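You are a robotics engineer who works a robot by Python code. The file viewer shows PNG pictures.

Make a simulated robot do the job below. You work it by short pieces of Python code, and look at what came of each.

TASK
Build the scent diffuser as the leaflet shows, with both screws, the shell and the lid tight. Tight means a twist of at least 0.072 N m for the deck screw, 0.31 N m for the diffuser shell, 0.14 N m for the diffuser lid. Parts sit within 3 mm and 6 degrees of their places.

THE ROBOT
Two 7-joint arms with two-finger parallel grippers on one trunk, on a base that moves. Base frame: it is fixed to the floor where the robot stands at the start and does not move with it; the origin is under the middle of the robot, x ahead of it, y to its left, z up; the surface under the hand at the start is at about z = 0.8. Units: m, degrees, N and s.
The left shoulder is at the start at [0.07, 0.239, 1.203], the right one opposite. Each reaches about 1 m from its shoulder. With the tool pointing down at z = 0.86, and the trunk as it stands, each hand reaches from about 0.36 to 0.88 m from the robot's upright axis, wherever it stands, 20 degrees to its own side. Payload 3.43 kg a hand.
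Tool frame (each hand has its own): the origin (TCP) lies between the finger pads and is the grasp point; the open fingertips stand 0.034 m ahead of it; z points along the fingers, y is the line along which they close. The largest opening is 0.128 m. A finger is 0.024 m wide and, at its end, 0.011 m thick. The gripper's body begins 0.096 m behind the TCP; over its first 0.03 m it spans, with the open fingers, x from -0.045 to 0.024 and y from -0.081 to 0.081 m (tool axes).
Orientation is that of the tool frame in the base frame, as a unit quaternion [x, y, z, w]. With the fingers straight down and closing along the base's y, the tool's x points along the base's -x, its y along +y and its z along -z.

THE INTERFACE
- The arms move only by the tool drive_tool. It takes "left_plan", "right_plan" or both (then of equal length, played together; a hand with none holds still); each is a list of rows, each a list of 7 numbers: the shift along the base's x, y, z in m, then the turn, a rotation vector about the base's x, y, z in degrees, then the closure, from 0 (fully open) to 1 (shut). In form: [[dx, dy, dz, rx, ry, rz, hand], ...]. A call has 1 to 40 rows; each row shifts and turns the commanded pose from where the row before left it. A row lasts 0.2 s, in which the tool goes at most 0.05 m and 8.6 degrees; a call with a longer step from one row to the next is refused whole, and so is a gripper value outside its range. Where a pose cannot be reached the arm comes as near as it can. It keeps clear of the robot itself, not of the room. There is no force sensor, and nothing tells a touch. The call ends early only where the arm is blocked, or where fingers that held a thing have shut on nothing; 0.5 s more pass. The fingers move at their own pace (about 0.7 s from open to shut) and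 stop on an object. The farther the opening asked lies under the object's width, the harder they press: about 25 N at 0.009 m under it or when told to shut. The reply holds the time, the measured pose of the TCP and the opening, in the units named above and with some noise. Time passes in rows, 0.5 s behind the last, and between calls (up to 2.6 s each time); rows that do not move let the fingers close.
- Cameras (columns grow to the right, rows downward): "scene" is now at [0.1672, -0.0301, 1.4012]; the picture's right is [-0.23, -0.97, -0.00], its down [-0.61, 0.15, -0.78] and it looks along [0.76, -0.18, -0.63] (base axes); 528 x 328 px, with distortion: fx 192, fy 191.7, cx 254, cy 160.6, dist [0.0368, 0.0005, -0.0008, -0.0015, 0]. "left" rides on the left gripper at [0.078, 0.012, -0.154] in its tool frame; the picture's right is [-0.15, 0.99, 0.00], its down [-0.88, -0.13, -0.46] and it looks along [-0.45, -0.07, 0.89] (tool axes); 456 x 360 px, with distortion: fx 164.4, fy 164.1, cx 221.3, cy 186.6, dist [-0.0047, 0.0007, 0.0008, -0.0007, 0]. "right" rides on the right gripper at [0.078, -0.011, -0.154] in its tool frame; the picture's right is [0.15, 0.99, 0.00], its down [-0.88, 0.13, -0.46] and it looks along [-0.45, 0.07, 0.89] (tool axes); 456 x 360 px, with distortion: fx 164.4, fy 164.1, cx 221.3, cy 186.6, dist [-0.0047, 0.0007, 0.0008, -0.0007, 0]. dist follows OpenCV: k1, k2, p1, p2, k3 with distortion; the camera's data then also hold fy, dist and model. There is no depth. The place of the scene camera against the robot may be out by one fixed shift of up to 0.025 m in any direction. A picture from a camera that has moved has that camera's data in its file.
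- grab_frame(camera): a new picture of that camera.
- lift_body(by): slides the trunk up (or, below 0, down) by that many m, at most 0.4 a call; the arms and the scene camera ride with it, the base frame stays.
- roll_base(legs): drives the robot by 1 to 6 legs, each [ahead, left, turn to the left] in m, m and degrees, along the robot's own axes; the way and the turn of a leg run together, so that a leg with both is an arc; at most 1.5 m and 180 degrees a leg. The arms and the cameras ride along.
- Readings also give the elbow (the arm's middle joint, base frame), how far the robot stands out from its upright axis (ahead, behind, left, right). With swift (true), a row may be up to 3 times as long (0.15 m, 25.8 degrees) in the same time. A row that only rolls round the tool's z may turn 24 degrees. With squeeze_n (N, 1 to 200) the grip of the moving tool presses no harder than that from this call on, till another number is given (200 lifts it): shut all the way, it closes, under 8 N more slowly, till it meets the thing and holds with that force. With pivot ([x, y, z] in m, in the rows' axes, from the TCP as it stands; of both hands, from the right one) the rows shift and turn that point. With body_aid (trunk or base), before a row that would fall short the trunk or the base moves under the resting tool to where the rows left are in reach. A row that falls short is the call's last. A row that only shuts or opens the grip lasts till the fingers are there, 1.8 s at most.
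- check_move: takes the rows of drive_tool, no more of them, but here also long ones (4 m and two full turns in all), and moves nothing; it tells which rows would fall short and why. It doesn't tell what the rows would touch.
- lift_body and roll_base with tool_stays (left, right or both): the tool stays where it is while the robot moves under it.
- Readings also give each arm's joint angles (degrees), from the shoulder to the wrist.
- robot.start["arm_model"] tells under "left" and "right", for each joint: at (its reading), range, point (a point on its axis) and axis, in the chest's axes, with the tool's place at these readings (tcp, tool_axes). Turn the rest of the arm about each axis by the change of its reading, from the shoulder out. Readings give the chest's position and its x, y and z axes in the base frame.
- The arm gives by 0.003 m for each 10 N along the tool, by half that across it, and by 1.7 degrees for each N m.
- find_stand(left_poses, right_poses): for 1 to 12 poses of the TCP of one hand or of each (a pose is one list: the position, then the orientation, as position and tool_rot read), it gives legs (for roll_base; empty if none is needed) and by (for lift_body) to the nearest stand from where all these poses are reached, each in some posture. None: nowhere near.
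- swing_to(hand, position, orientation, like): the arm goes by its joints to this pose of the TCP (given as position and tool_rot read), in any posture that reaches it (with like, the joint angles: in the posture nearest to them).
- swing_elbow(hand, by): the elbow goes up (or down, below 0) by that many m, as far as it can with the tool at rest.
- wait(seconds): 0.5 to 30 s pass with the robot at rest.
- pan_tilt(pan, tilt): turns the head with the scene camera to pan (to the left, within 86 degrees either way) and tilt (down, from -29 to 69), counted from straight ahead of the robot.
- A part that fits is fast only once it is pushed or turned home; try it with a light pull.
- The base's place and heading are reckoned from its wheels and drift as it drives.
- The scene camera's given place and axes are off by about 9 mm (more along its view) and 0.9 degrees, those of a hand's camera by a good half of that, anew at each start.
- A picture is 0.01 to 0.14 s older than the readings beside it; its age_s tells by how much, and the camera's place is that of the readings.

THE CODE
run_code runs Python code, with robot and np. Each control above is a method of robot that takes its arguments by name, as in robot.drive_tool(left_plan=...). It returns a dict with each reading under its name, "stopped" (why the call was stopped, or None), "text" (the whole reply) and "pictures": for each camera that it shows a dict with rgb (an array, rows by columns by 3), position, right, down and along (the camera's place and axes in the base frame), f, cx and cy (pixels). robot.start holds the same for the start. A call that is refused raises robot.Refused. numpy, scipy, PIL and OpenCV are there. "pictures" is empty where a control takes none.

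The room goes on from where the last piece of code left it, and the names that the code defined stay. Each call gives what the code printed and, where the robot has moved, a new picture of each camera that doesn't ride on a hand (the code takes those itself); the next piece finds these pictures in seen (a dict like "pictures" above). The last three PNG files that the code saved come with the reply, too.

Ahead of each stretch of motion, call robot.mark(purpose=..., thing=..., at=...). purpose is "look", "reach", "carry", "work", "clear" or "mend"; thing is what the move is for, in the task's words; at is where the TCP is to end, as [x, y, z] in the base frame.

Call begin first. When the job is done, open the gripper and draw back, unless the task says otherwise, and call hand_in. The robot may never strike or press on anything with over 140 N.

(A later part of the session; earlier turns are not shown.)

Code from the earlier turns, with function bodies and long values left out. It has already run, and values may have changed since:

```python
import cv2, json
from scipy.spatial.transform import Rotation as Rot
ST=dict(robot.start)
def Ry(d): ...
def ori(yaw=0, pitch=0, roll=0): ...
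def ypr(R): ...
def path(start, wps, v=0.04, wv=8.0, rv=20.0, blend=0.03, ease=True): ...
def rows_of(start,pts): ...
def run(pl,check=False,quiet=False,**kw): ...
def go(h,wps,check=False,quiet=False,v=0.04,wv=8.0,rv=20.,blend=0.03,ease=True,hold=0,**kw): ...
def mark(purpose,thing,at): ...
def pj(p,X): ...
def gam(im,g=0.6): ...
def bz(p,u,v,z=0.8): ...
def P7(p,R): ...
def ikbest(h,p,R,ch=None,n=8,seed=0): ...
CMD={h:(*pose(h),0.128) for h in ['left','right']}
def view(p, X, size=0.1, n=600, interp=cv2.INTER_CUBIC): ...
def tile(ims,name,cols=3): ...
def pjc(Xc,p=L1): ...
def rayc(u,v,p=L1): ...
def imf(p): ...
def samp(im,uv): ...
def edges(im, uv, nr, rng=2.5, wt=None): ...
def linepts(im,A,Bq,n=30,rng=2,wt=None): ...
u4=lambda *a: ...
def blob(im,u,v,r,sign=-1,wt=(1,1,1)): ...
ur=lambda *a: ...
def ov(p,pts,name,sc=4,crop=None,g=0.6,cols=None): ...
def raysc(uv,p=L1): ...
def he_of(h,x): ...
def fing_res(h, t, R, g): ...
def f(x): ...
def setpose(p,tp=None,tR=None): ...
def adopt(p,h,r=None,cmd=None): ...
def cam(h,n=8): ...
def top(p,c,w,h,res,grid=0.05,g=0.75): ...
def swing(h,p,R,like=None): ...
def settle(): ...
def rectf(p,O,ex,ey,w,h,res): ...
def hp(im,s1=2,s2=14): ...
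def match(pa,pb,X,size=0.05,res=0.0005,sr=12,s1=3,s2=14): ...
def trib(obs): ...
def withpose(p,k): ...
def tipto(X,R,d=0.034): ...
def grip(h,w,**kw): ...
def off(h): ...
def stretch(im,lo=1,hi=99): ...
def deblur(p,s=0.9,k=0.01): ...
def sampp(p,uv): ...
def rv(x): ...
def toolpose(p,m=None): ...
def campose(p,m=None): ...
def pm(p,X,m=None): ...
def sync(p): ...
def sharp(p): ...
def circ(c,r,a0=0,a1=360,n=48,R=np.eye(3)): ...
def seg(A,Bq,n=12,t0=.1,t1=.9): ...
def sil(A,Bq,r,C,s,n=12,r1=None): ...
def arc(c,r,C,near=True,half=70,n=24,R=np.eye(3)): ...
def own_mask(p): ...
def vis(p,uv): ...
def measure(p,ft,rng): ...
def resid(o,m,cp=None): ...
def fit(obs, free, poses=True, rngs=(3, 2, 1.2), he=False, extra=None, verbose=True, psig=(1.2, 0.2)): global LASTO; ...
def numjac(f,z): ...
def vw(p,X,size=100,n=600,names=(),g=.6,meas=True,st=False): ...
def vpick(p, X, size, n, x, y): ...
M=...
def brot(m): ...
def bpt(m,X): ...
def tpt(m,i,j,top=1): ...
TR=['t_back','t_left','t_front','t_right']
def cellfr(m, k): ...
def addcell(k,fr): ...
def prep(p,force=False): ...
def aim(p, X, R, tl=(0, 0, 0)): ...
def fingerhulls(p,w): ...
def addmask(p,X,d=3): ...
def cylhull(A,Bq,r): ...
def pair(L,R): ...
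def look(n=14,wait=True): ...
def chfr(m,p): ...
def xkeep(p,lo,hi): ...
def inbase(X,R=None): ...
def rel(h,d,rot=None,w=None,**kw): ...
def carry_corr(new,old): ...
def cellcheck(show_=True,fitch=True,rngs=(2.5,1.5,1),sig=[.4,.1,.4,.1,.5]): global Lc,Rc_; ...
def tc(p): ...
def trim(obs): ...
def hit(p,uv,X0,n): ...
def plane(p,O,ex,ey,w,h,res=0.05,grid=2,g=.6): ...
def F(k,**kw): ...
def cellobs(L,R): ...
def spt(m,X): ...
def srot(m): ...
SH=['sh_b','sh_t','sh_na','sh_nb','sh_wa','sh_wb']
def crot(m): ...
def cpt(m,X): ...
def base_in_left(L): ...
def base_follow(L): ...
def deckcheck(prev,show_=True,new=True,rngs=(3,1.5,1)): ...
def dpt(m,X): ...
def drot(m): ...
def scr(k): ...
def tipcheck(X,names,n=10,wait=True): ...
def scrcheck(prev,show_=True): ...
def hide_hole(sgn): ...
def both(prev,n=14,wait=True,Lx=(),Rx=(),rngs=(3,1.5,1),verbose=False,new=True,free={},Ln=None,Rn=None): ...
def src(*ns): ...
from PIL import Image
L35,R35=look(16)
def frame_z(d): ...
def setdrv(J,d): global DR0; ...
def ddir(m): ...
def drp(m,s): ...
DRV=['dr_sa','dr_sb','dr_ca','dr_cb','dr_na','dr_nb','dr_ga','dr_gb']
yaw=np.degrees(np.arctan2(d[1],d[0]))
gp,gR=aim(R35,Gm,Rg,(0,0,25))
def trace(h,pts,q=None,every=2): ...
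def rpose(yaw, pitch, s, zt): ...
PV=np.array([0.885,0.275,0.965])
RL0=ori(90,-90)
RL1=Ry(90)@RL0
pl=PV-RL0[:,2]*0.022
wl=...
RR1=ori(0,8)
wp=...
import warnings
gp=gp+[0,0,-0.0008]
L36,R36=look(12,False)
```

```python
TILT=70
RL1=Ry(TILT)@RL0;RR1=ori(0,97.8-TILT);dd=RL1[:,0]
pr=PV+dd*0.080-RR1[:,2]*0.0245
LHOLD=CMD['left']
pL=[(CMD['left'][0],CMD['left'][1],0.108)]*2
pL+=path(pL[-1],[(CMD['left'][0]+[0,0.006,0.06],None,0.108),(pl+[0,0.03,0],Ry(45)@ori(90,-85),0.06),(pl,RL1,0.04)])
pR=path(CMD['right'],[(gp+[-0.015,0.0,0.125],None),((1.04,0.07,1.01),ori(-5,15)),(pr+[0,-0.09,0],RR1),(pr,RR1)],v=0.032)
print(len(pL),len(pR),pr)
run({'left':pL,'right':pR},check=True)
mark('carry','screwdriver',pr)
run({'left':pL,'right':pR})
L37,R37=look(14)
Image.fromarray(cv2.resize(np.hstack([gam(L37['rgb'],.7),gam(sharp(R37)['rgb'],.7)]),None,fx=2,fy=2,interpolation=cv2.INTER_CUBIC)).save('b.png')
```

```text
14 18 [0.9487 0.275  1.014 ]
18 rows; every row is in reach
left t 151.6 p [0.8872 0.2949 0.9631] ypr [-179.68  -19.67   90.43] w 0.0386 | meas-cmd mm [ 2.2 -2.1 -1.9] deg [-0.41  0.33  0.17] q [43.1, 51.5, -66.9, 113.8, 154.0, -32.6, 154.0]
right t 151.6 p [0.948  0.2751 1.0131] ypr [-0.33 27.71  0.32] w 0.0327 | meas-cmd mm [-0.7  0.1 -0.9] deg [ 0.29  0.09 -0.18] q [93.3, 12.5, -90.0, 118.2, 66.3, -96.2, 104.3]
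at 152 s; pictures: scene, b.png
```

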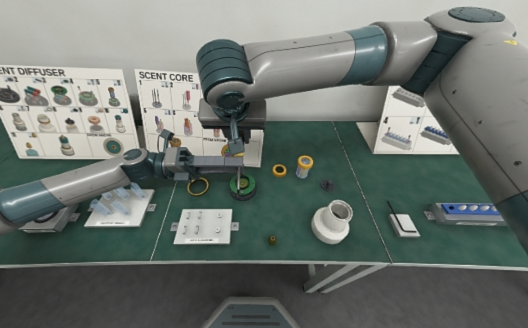

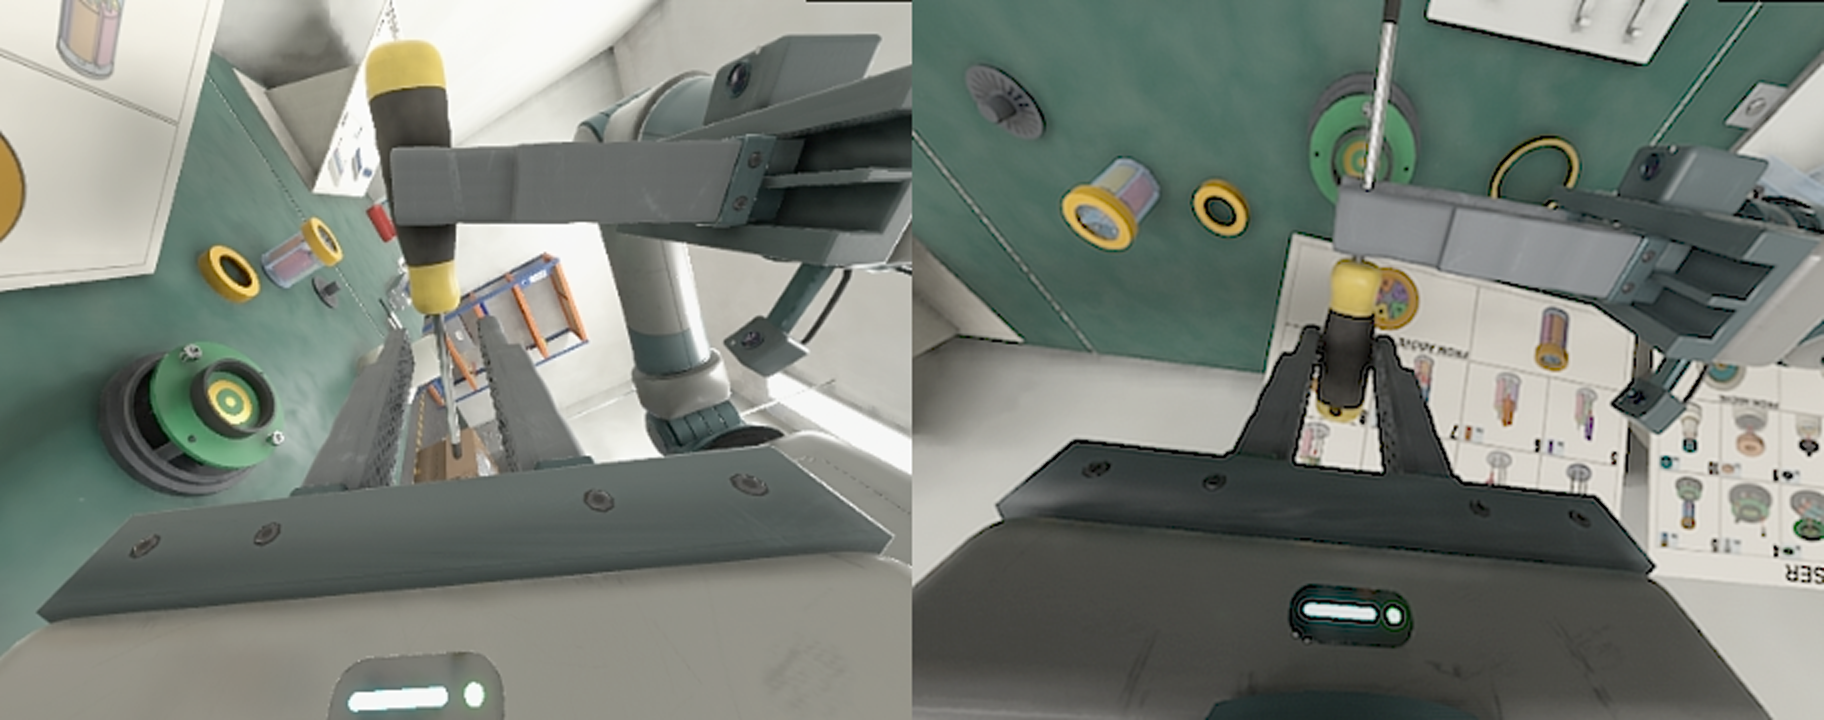

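```python
tp,tR=toolpose(R37);d=-(tR@[np.sin(np.radians(97.8)),0,np.cos(np.radians(97.8))]);setdrv(tp+tR[:,2]*24.5-58*d,d)
addmask(R37,cylhull(drp(M,0),drp(M,100),4))
fit([(L37,['or_o','or_i','co_o','co_i','dk_o','dk_g','sk_o','sk_i']),(R37,['or_o','or_i','co_o','co_i','co_b','dk_o','dk_h','rg_o','t_back','t_right'])],dict(base=[2,2,.1,1,.1,.1]),rngs=(3,2,1.2))
tp,tR=toolpose(R37);d=-(tR@[np.sin(np.radians(97.8)),0,np.cos(np.radians(97.8))]);setdrv(tp+tR[:,2]*24.5-58*d,d)
def drview(p,s0=105,L=230,res=.125,w=50,grid=10,g=.7):
    d=ddir(M);C=campose(p)[0];ey=np.cross(C-drp(M,s0),d);ey/=np.linalg.norm(ey);return plane(p,drp(M,s0),d,-ey,L,w,res=res,grid=grid,g=g)
tile([drview(p,100) for p in(L37,R37)],'a.png',1)
```

```text
base [916.22 271.     0.1    0.38  -0.24   0.05] +- [0.19 0.26 0.1  0.63 0.1  0.1 ]
P119 [-1.24  0.33 -0.53 -0.06  0.    0.02] +- [0.4  0.39 0.42 0.1  0.13 0.09]
P120 [-1.92  0.56 -0.77 -0.14  0.15  0.07] +- [0.43 0.51 0.32 0.11 0.13 0.05]
P119 left or_o:24/0.10 or_i:24/0.08 co_o:30/0.18 co_i:20/0.03 dk_o:34/0.11 dk_g:20/0.10 sk_o:23/0.56 sk_i:20/0.23
P120 right or_o:24/0.08 or_i:24/0.09 co_o:30/0.14 co_i:20/0.09 co_b:19/0.86 dk_o:32/0.07 dk_h:2/0.13 rg_o:27/0.19 t_back:20/0.13 t_right:0/0.00
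at 152 s; pictures: a.png
```

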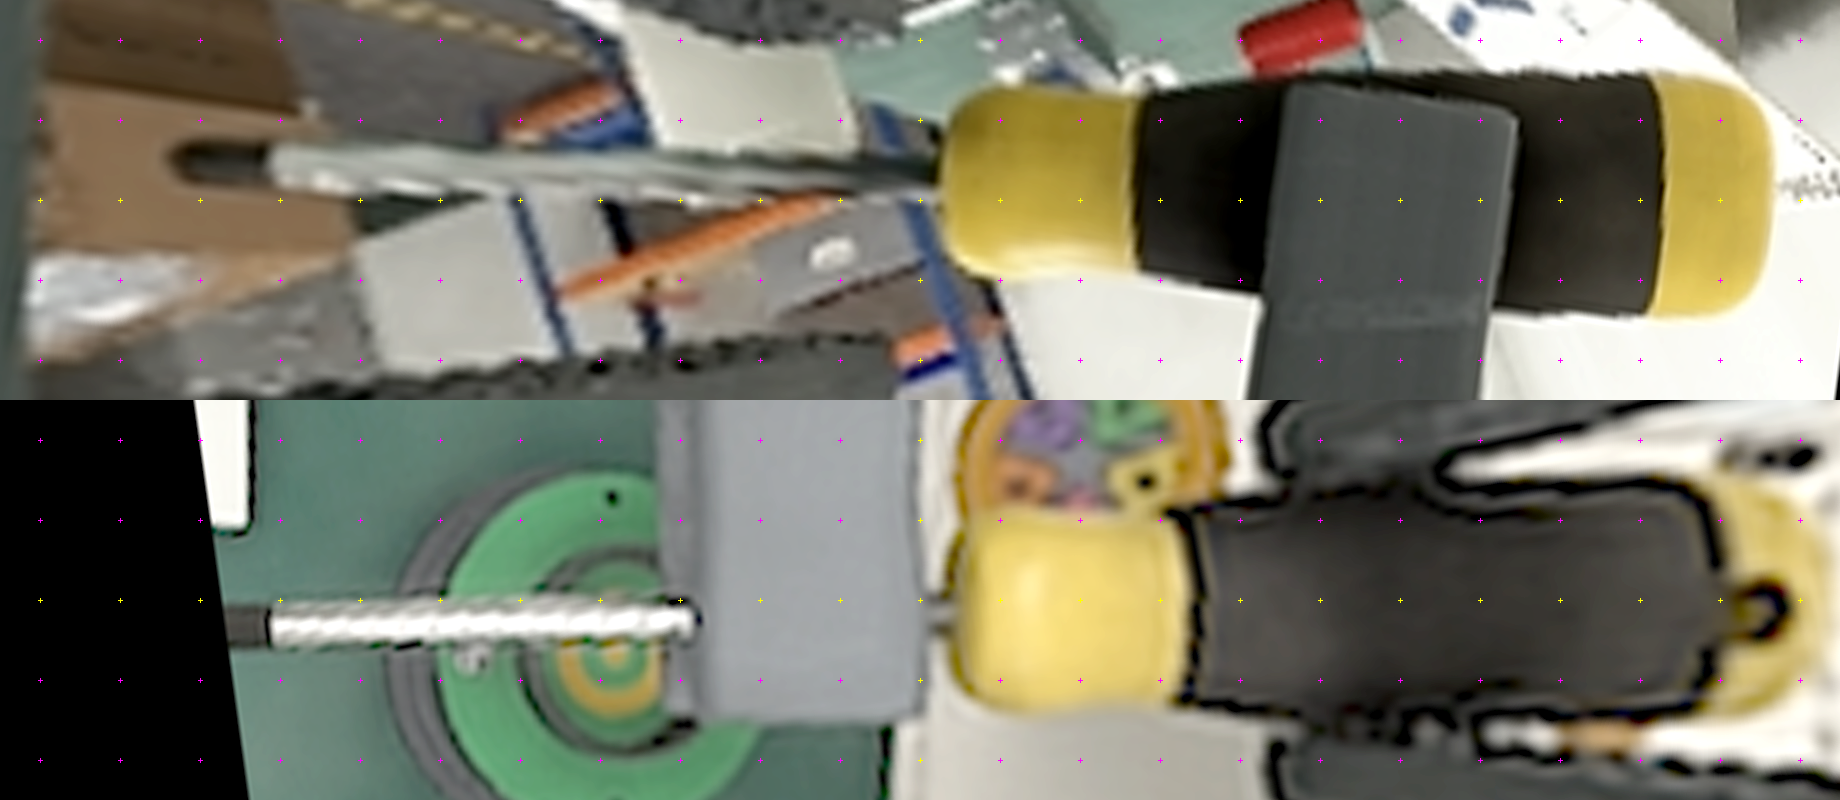

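```python
def drfix(obs,ds=0,s0=100):
    # obs: [(pic,[(s,off_down_mm),...])] as read in drview; new axis = intersection of the two planes
    d=ddir(M);N=[];c=[]
    for p,l in obs:
        C=campose(p)[0];ey=np.cross(C-drp(M,s0),d);ey/=np.linalg.norm(ey);l=np.array(l,float);co=np.polyfit(l[:,0],l[:,1],1)
        A,Bq=[drp(M,s)-ey*np.polyval(co,s) for s in(0,200)];n=np.cross(A-C,Bq-C);n/=np.linalg.norm(n);N.append(n);c.append(n@C)
    d2=np.cross(*N);d2/=np.linalg.norm(d2)*np.sign(d2@d)
    setdrv(np.linalg.solve(np.array(N+[d]),c+[d@drp(M,100+ds)]),d2)
drfix([(L37,[(6,-4.6),(112,-2.4),(195,-.55)]),(R37,[(19,3.4),(112,1.25),(195,-.25)])],6)
def intool(p,s):
    tp,tR=toolpose(p);return tR.T@(drp(M,s)-tp)
for p in(L37,R37): print(p['hand'],[intool(p,s).round(1) for s in(0,78,96,152,200)],toolpose(p)[1].T@ddir(M),tc(p))
tile([drview(p,100) for p in(L37,R37)],'a.png',1)
```

```text
left [array([-75.4,  -2.9,  22.4]), array([ 2.6, -1. , 21.4]), array([20.6, -0.6, 21.2]), array([76.6,  0.8, 20.6]), array([124.6,   1.9,  20. ])] [ 0.9996  0.0245 -0.0119] [ 1.  -1.2 -2.4]
right [array([151.2,  -3.4,   8.6]), array([73.7, -1.9, 17.5]), array([55.8, -1.5, 19.5]), array([ 0.2, -0.4, 25.9]), array([-47.5,   0.6,  31.3])] [-0.9933  0.0201  0.1134] [-2.6  1.1 -1.8]
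at 152 s; pictures: a.png
```

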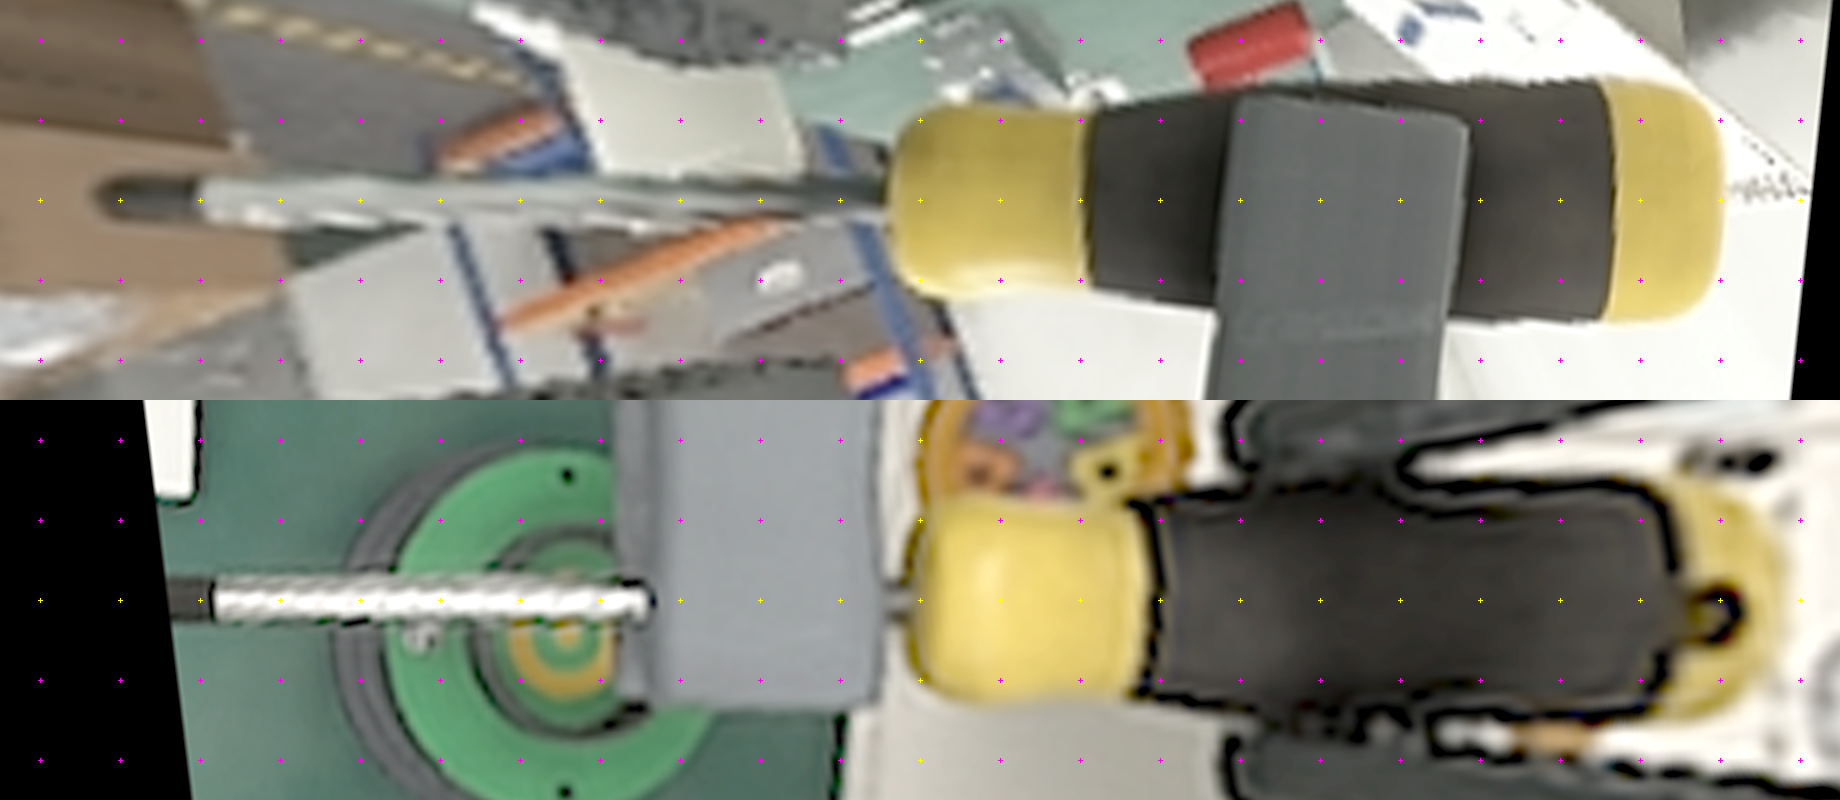

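```python
tp,tR=toolpose(L37)
cp,cR,_=CMD['left'];cp=cp+tR[:,1]*(-0.001);cR=cR@rv([0,0,1.2])
mark('reach','screwdriver',cp)
run({'left':[(cp,cR,0.02)]},quiet=True)
grip('left',0.0)
assert 0.002<ST['left_width']<0.012
HO=dict(CMD)
grip('right',0.056)
N=9;pL=[];pR=[]
u=np.cumsum([.6]+[1]*(N-2)+[.5]);u/=u[-1]
for x in u:
    th=TILT*(1-x);RLx=Ry(-TILT*x+1.2*x*0)@cR@rv([0,0,-1.2*x]);pL.append((cp,RLx,0.0))
    dd=(Ry(th)@RL0)[:,0];RRx=ori(0,27.8*(1-x))
    pR.append((PV+np.array([0.002,-0.001,-0.001])*x+dd*(0.080+0.005*x)-RRx[:,2]*0.0245*(1-x),RRx,0.056))
run({'left':pL,'right':pR},check=True)
```

```text
left t 153.4 p [0.8861 0.2951 0.9632] ypr [-179.82  -20.55   89.93] w 0.0047 | meas-cmd mm [ 0.7 -1.9 -0.9] deg [0.06 0.65 0.2 ] q [43.3, 51.6, -66.9, 113.9, 153.4, -32.5, 153.7]
right t 154.7 p [0.9479 0.2749 1.0116] ypr [-0.33 27.71  0.32] w 0.0556 | meas-cmd mm [-0.8 -0.1 -2.4] deg [ 0.29  0.09 -0.18] q [93.3, 12.5, -90.0, 118.1, 66.2, -96.2, 104.2]
9 rows; every row is in reach
at 155 s; pictures: scene
```

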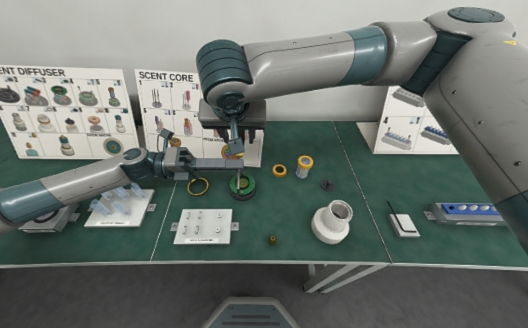

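```python
L38,R38=look(10,False);carry_corr((L38,R38),(L37,R37))
tile([drview(p,100) for p in(L38,R38)],'a.png',1)
c=sampp(L38,pm(L38,drp(M,192)))[0];print(c);assert c[0]>c[2]+40
print(ypr(pL[-1][1]),pL[-1][1],pR[-1][0])
mark('carry','screwdriver',pR[-1][0])
run({'left':pL,'right':pR})
L39,R39=look(14)
Image.fromarray(cv2.resize(np.hstack([gam(L39['rgb'],.7),gam(sharp(R39)['rgb'],.7)]),None,fx=2,fy=2,interpolation=cv2.INTER_CUBIC)).save('b.png')
```

```text
[256.5247 182.8918  28.5239]
[ 90. -90.   0.] [[-0. -1. -0.]
 [-0.  0. -1.]
 [ 1.  0. -0.]] [0.887 0.274 1.049]
left t 157.0 p [0.8871 0.2961 0.9642] ypr [-127.52  -89.59  142.9 ] w 0.0047 | meas-cmd mm [ 1.7 -0.9  0.1] deg [-0.33  0.25 -0.43] q [29.1, 45.3, -46.0, 113.4, 133.0, -41.6, 102.3]
right t 157.0 p [0.8859 0.2739 1.0491] ypr [-0.17  0.11  0.04] w 0.0556 | meas-cmd mm [-1.1 -0.1  0.1] deg [ 0.04 -0.11 -0.17] q [92.8, 12.5, -79.8, 109.2, 95.9, -99.3, 97.2]
at 158 s; pictures: scene, a.png, b.png
```

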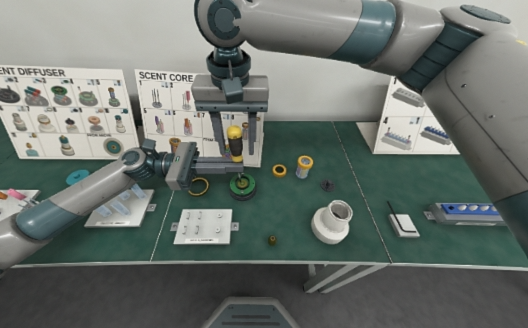

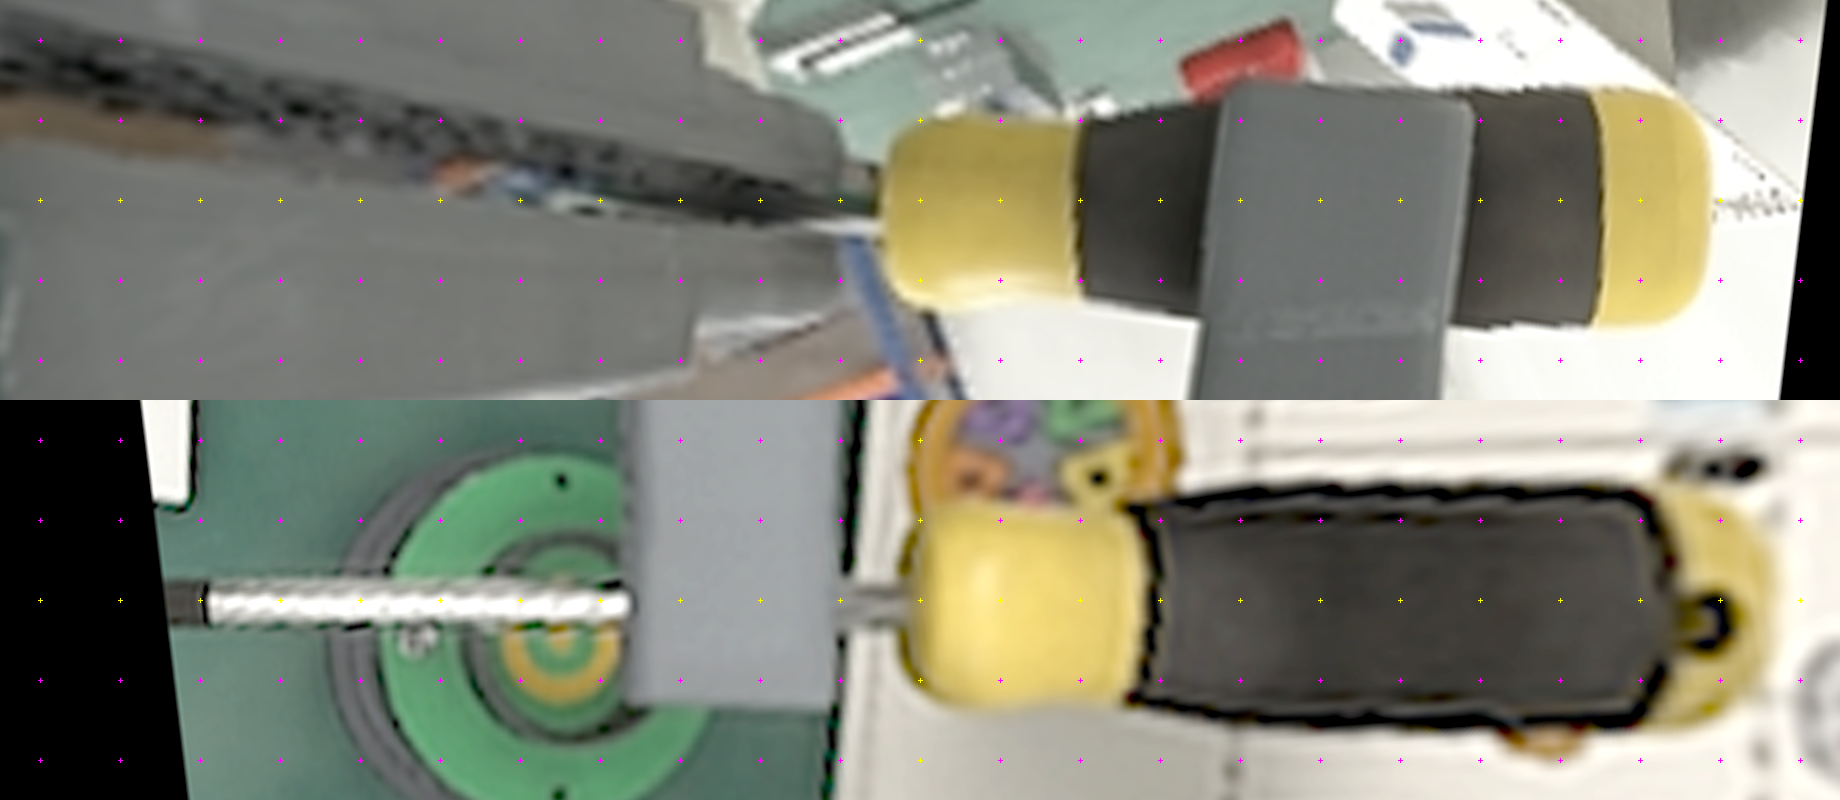

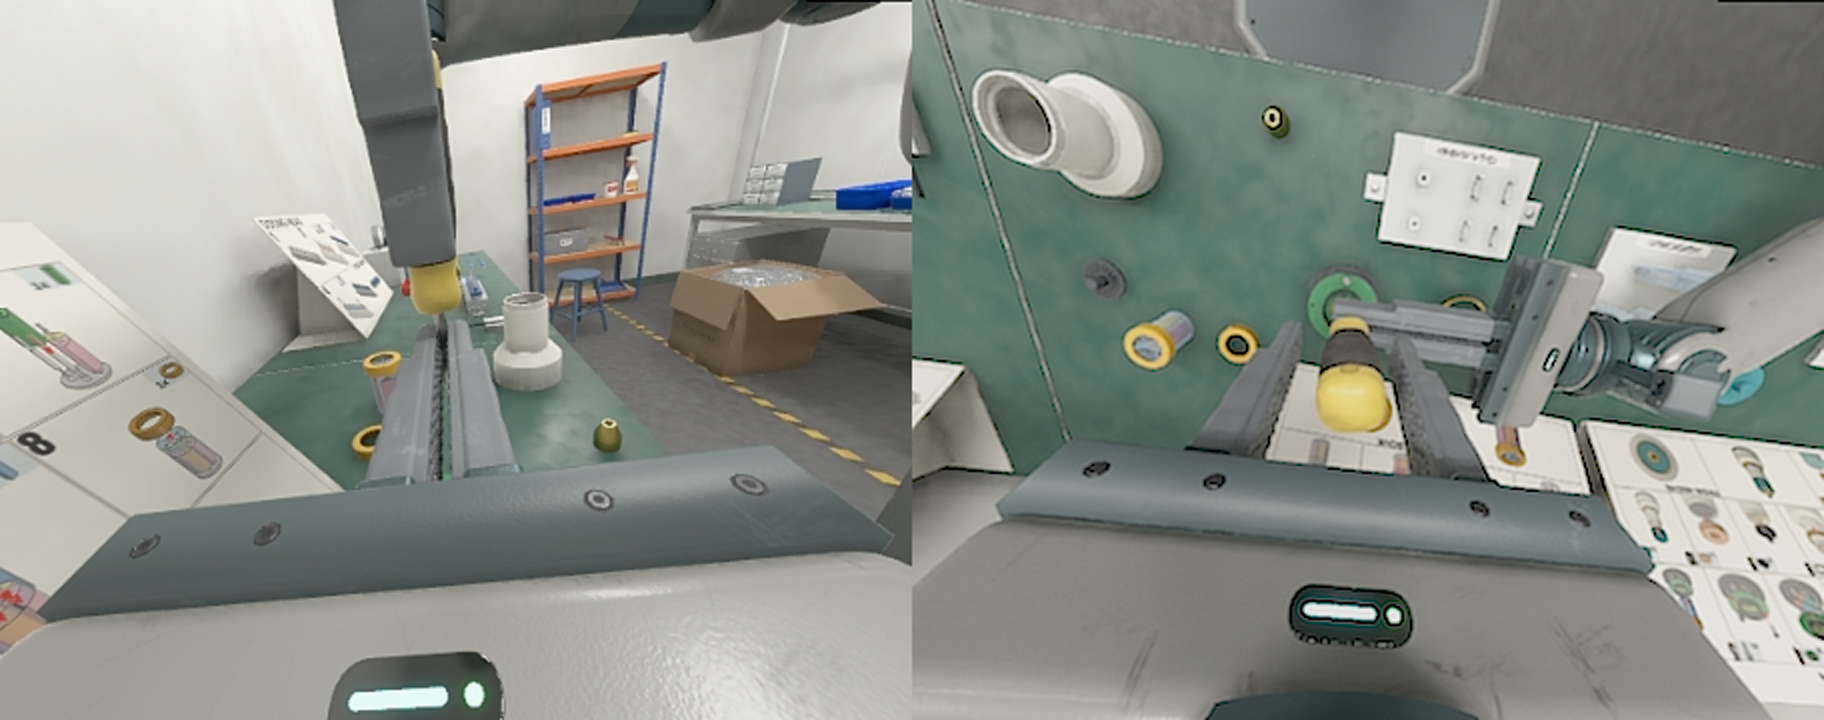

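```python
fit([(L38,['or_o','or_i','co_o','co_i','dk_o','dk_g','sk_i']),(R38,['or_o','or_i','co_o','co_i','dk_o','dk_h','rg_o','t_back'])],{},rngs=(2,1.2),verbose=False)
M['dr'][:3]=drp(M,95.5)
tile([drview(p,105) for p in(L38,R38)],'a.png',1)
fit([(L39,['or_o','co_o','co_i','sh_b','sh_t','sh_na','sh_nb','sh_wb']),(R39,['or_o','or_i','co_o','co_i','dk_o','t_back','t_right','t_front','t_left']+SH)],{},rngs=(3,2,1.2))
def fedges(R,sy,m=None):
    tp,tR=toolpose(R,m);w=R['w']*500;X=[[x,sy*(w+t),z] for x in(-12,12) for t in(0,11.5) for z in np.linspace(-6,34,9)]+[[x,sy*(w+t),z] for x in(-12,12) for t in(0,16) for z in np.linspace(-45,-12,7)]
    return tp+np.array(X)@tR.T
tp,tR=toolpose(R39)
tile([vw(L39,tp+[0,20,-20],140,1000,[fedges(R39,1)],g=.7),vw(R39,tp+[0,20,-20],140,1000,[fedges(L39,1),fedges(L39,-1)],g=.7)],'b.png',2)
```

```text
P123 [-0.15  0.82 -1.36  0.21  0.02 -0.01] +- [0.73 0.67 0.72 0.15 0.1  0.14]
P124 [ 1.15  1.56 -0.12 -0.29 -0.03  0.03] +- [0.33 0.39 0.24 0.08 0.07 0.03]
P123 left or_o:9/0.04 co_o:23/0.15 co_i:15/0.11 sh_b:21/0.10 sh_t:24/0.18 sh_na:12/0.07 sh_nb:11/0.21 sh_wb:0/0.00
P124 right or_o:15/0.06 or_i:16/0.16 co_o:30/0.08 co_i:20/0.17 dk_o:31/0.08 t_back:20/0.11 t_right:13/0.13 t_front:20/0.14 t_left:13/0.07 sh_b:30/0.12 sh_t:24/0.23 sh_na:11/0.11 sh_nb:11/0.16 sh_wa:12/0.14 sh_wb:11/0.12
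at 158 s; pictures: a.png, b.png
```

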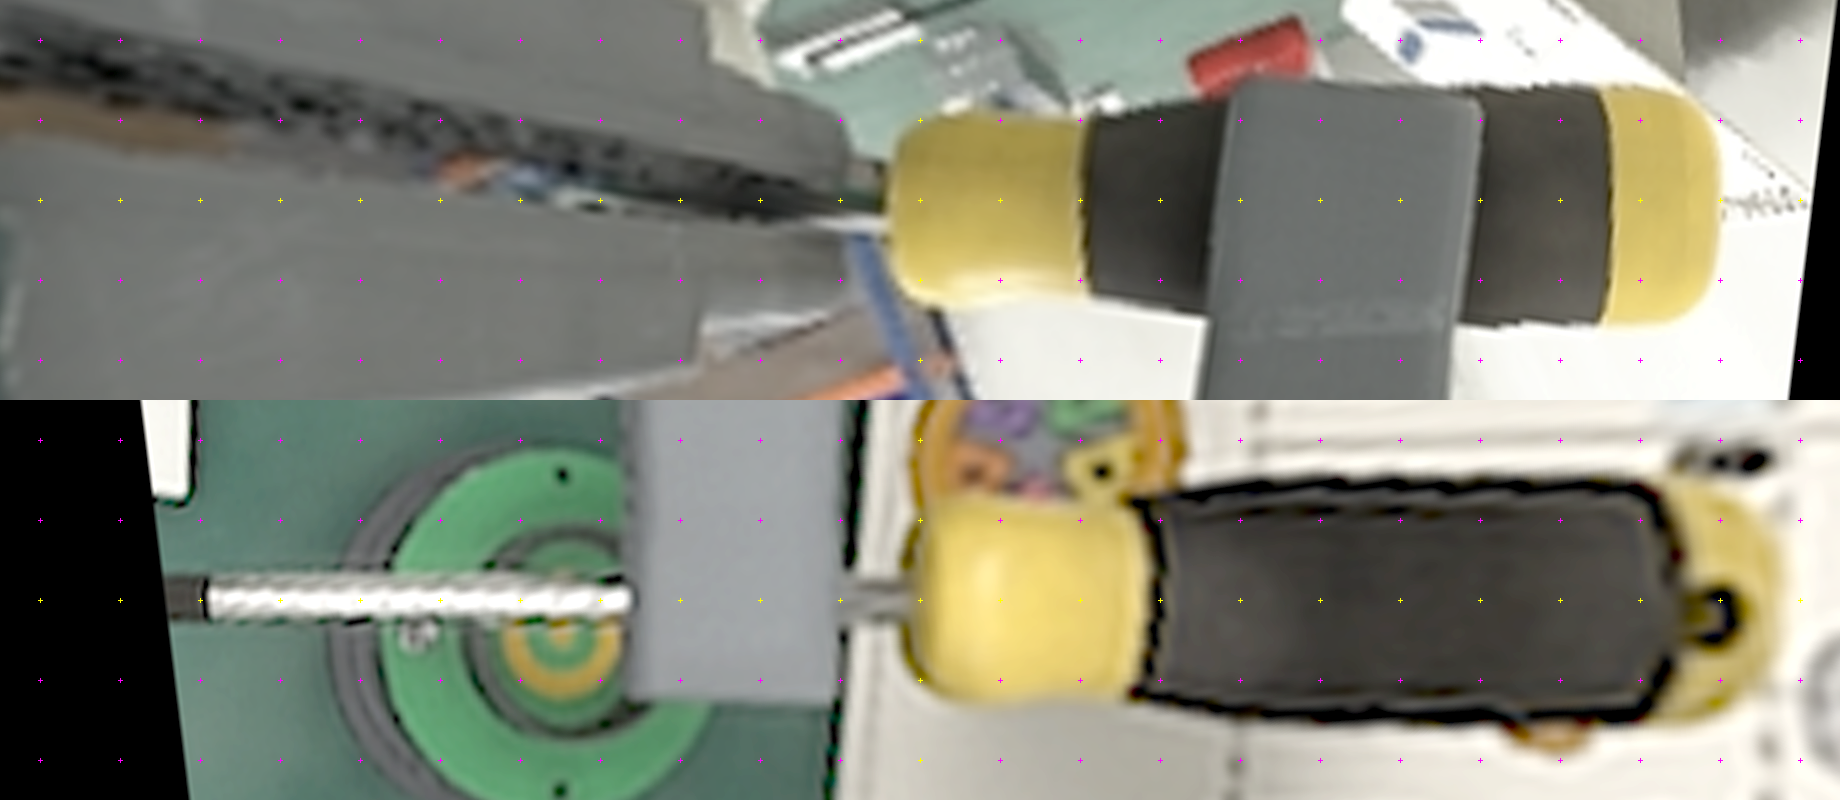

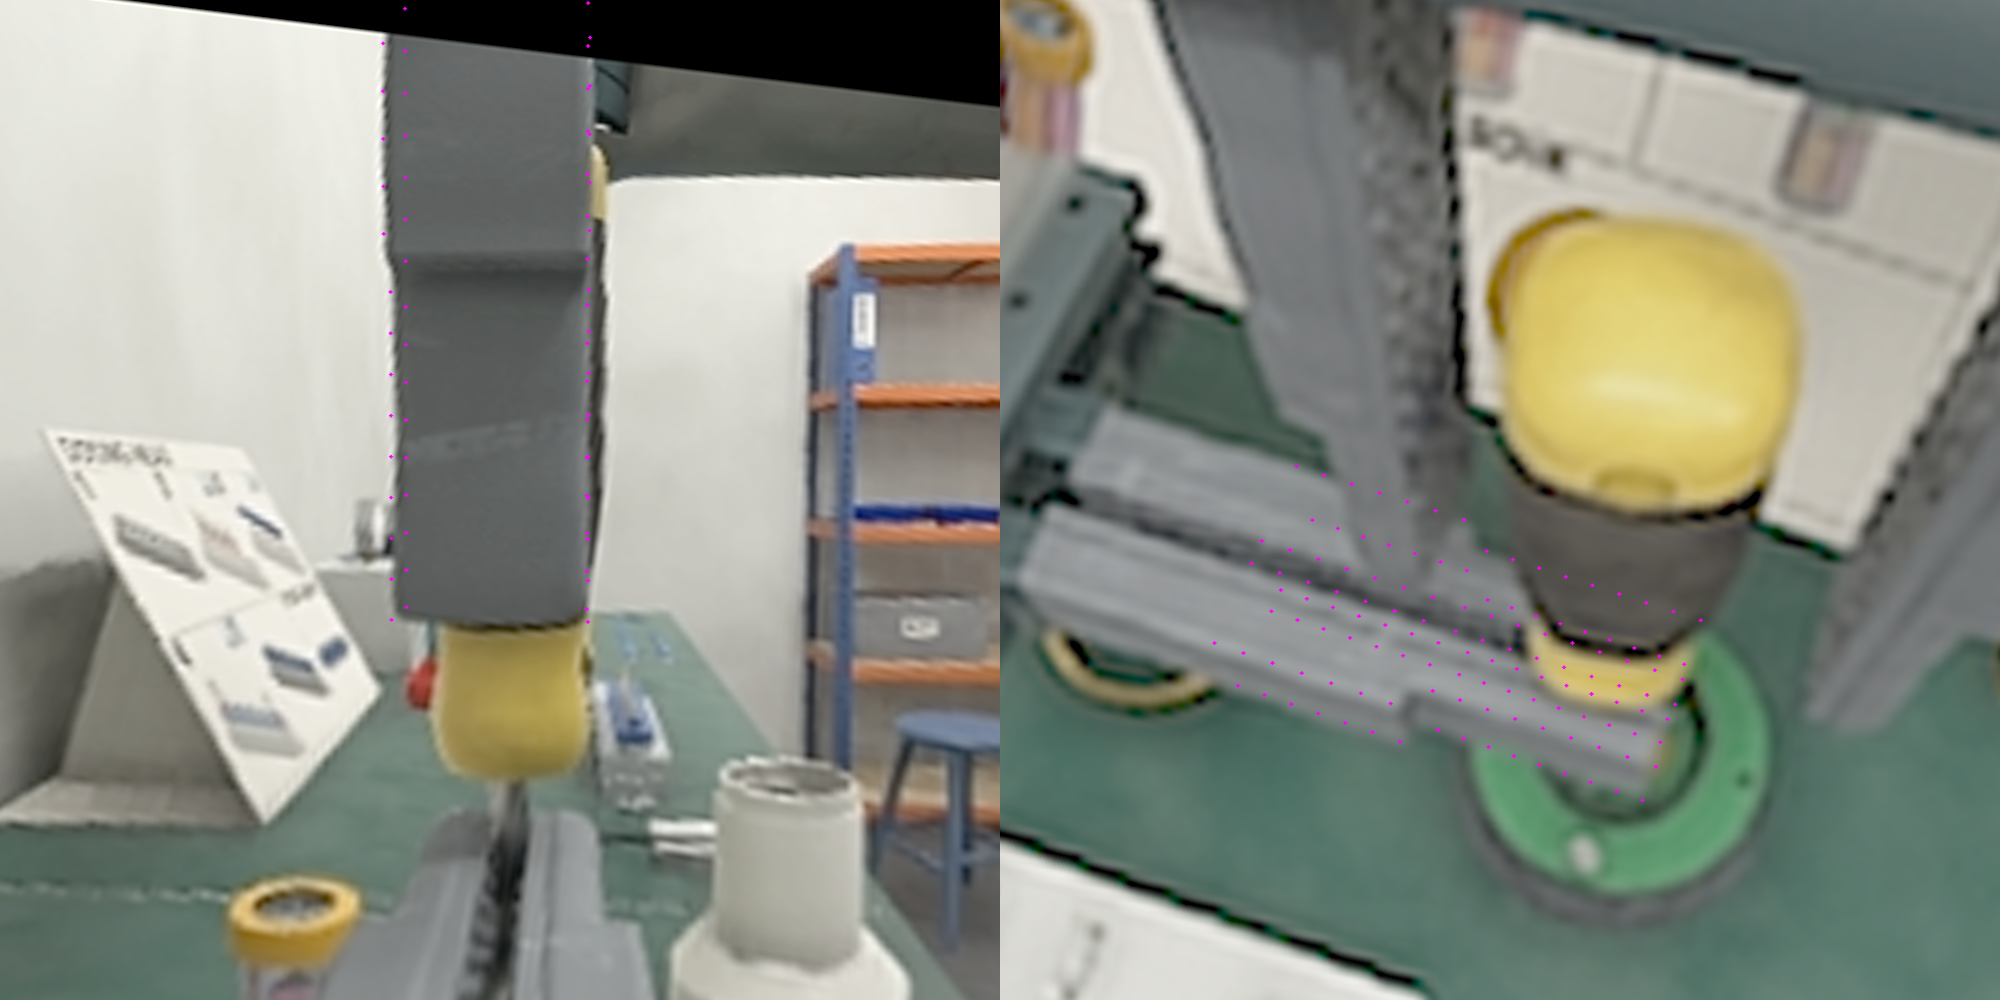

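```python
drfix([(L38,[(112,1.06),(193,.69)]),(R38,[(20,-.2),(190,.1)])],0,105)
tp,tR=toolpose(L38);DIL=(intool(L38,100),tR.T@ddir(M));print(DIL,intool(L38,80))
tp,tR=toolpose(L39);setdrv(tp+tR@DIL[0],tR@DIL[1])
for p in(R39,): print(p['hand'],[intool(p,s).round(2) for s in(0,80,100,165,204)],toolpose(p)[1].T@ddir(M),tc(p))
tile([drview(p,150,L=180,res=.1) for p in(L39,R39)],'a.png',1)
tp,tR=toolpose(R39)
tile([plane(R39,drp(M,197),tR[:,1],-tR[:,0],50,50,res=.06,grid=5)],'b.png',1)
```

```text
(array([19.6487,  0.2272, 21.307 ]), array([ 0.9999,  0.0008, -0.0135])) [-0.3495  0.2108 21.5767]
right [array([  0.88,  -0.47, 166.37]), array([ 0.57,  0.28, 86.38]), array([ 0.5 ,  0.46, 66.38]), array([0.24, 1.07, 1.38]), array([  0.09,   1.44, -37.62])] [-0.0039  0.0093 -0.9999] [ 0.1  1.5 -0.1]
at 158 s; pictures: a.png, b.png
```

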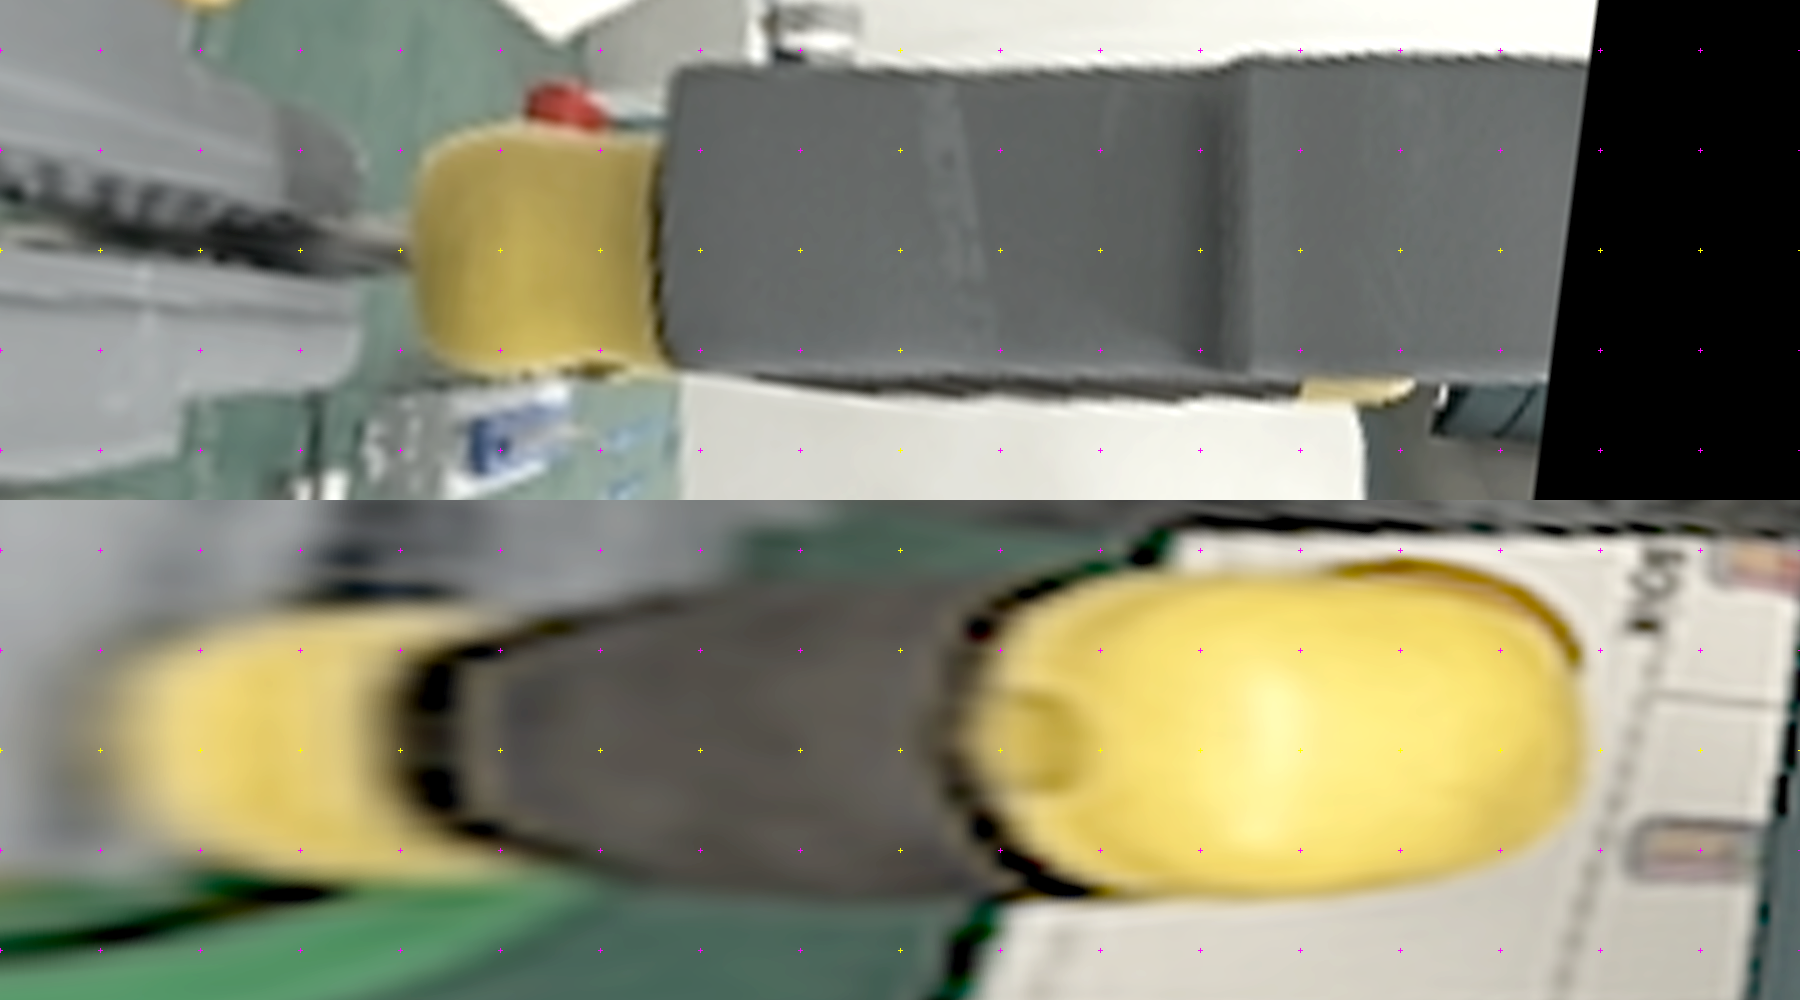

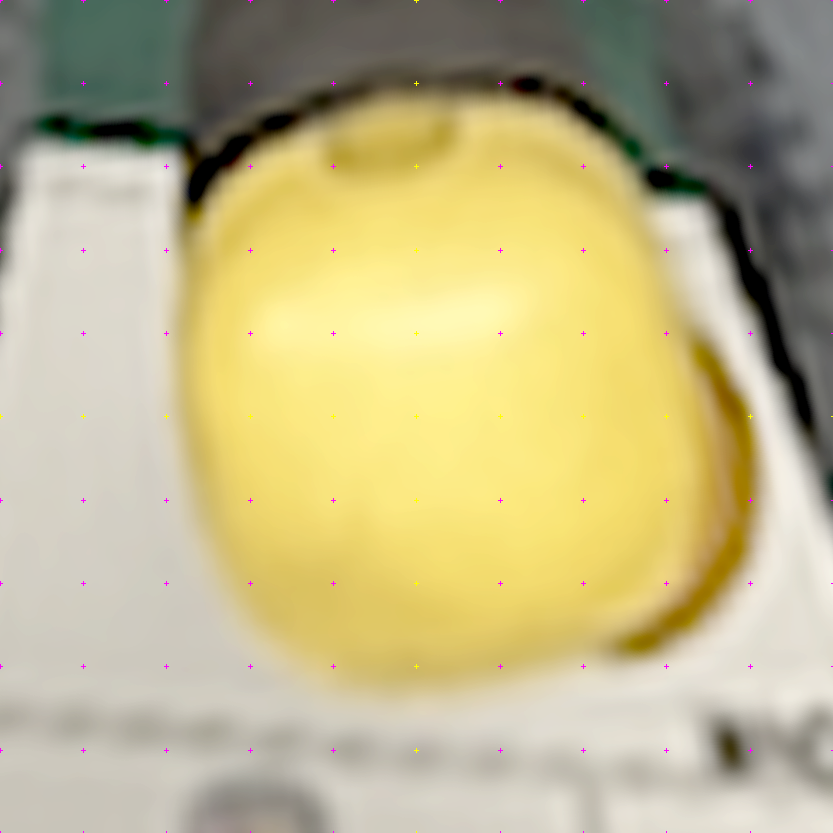

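```python
tp,tR=toolpose(R39)
setdrv(drp(M,100)+tR[:,1]*0.45,ddir(M)+tR[:,1]*0.004)
tl,tRl=toolpose(L39);DIL=(intool(L39,100),tRl.T@ddir(M))
def along(R,z):
    z=z/np.linalg.norm(z);ax=np.cross(R[:,2],z);return Rot.from_rotvec(ax/np.linalg.norm(ax)*np.arcsin(np.linalg.norm(ax))).as_matrix()@R
Rt=along(ori(10),-ddir(M))
cp,cR=aim(R39,drp(M,164),Rt)
print(cp-CMD['right'][0],ypr(cR))
mark('reach','screwdriver',cp)
go('right',[(cp,cR,0.038)],wv=5)
L40,R40=look(14);carry_corr((L40,R40),(L39,R39))
LN=['or_o','co_o','co_i','sh_b','sh_t','sh_na','sh_nb'];RN=['or_o','or_i','co_o','co_i','dk_o']+TR+SH
def fsil(R,sy,sx,C,m):
    # silhouette edge of a finger's end section
    tp,tR=toolpose(R,m);w=R['w']*500;c=tR.T@(C-tp)
    t=max([(11.3,11.5),(12,10.5),(12,0)],key=lambda t:(t[0]-sx*c[0])/abs(sy*(w+t[1])-c[1]))
    return seg(tp+tR@[sx*t[0],sy*(w+t[1]),-5],tp+tR@[sx*t[0],sy*(w+t[1]),32],14)
fit([(L40,LN),(R40,RN)],{},rngs=(3,2,1.2))
tp,tR=toolpose(L40);setdrv(tp+tR@DIL[0],tR@DIL[1])
for p in(R40,): print(p['hand'],[intool(p,s).round(2) for s in(0,80,100,165,204)],toolpose(p)[1].T@ddir(M),tc(p))
tp,tR=toolpose(R40)
tile([vw(L40,tp+[0,20,-20],120,900,[fedges(R40,1)],g=.7),cv2.resize(plane(R40,drp(M,197),tR[:,1],-tR[:,0],54,54,res=.06,grid=5),(900,900))],'b.png',2)
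```

```text
[-0.0002  0.0018 -0.0024] [10.1457 -0.3531 -0.7135]
right t 158.8 p [0.8892 0.2758 1.0465] ypr [10.12 -0.22 -0.53] w 0.0397 | meas-cmd mm [ 2.4  0.1 -0.1] deg [ 0.21 -0.1  -0.03] q [92.4, 12.0, -79.7, 108.7, 95.7, -100.0, 86.9]
P125 [-0.26  0.79 -1.31  0.2   0.06 -0.02] +- [0.73 0.67 0.72 0.15 0.1  0.14]
P126 [-1.88  0.54  0.18 -0.3   0.07  0.04] +- [0.33 0.38 0.23 0.08 0.07 0.03]
P125 left or_o:9/0.02 co_o:23/0.16 co_i:15/0.10 sh_b:21/0.10 sh_t:24/0.19 sh_na:12/0.07 sh_nb:12/0.20
P126 right or_o:24/0.12 or_i:24/0.09 co_o:30/0.10 co_i:20/0.06 dk_o:27/0.13 t_back:20/0.05 t_left:13/0.04 t_front:20/0.10 t_right:13/0.13 sh_b:30/0.06 sh_t:14/0.30 sh_na:8/0.15 sh_nb:11/0.49 sh_wa:12/0.14 sh_wb:12/0.23
right [array([  0.84,   0.51, 163.83]), array([ 0.7 ,  0.61, 83.83]), array([ 0.66,  0.64, 63.83]), array([ 0.54,  0.72, -1.17]), array([  0.48,   0.77, -40.17])] [-0.0018  0.0013 -1.    ] [ 0.9  0.8 -0.2]
at 159 s; pictures: scene, b.png
```

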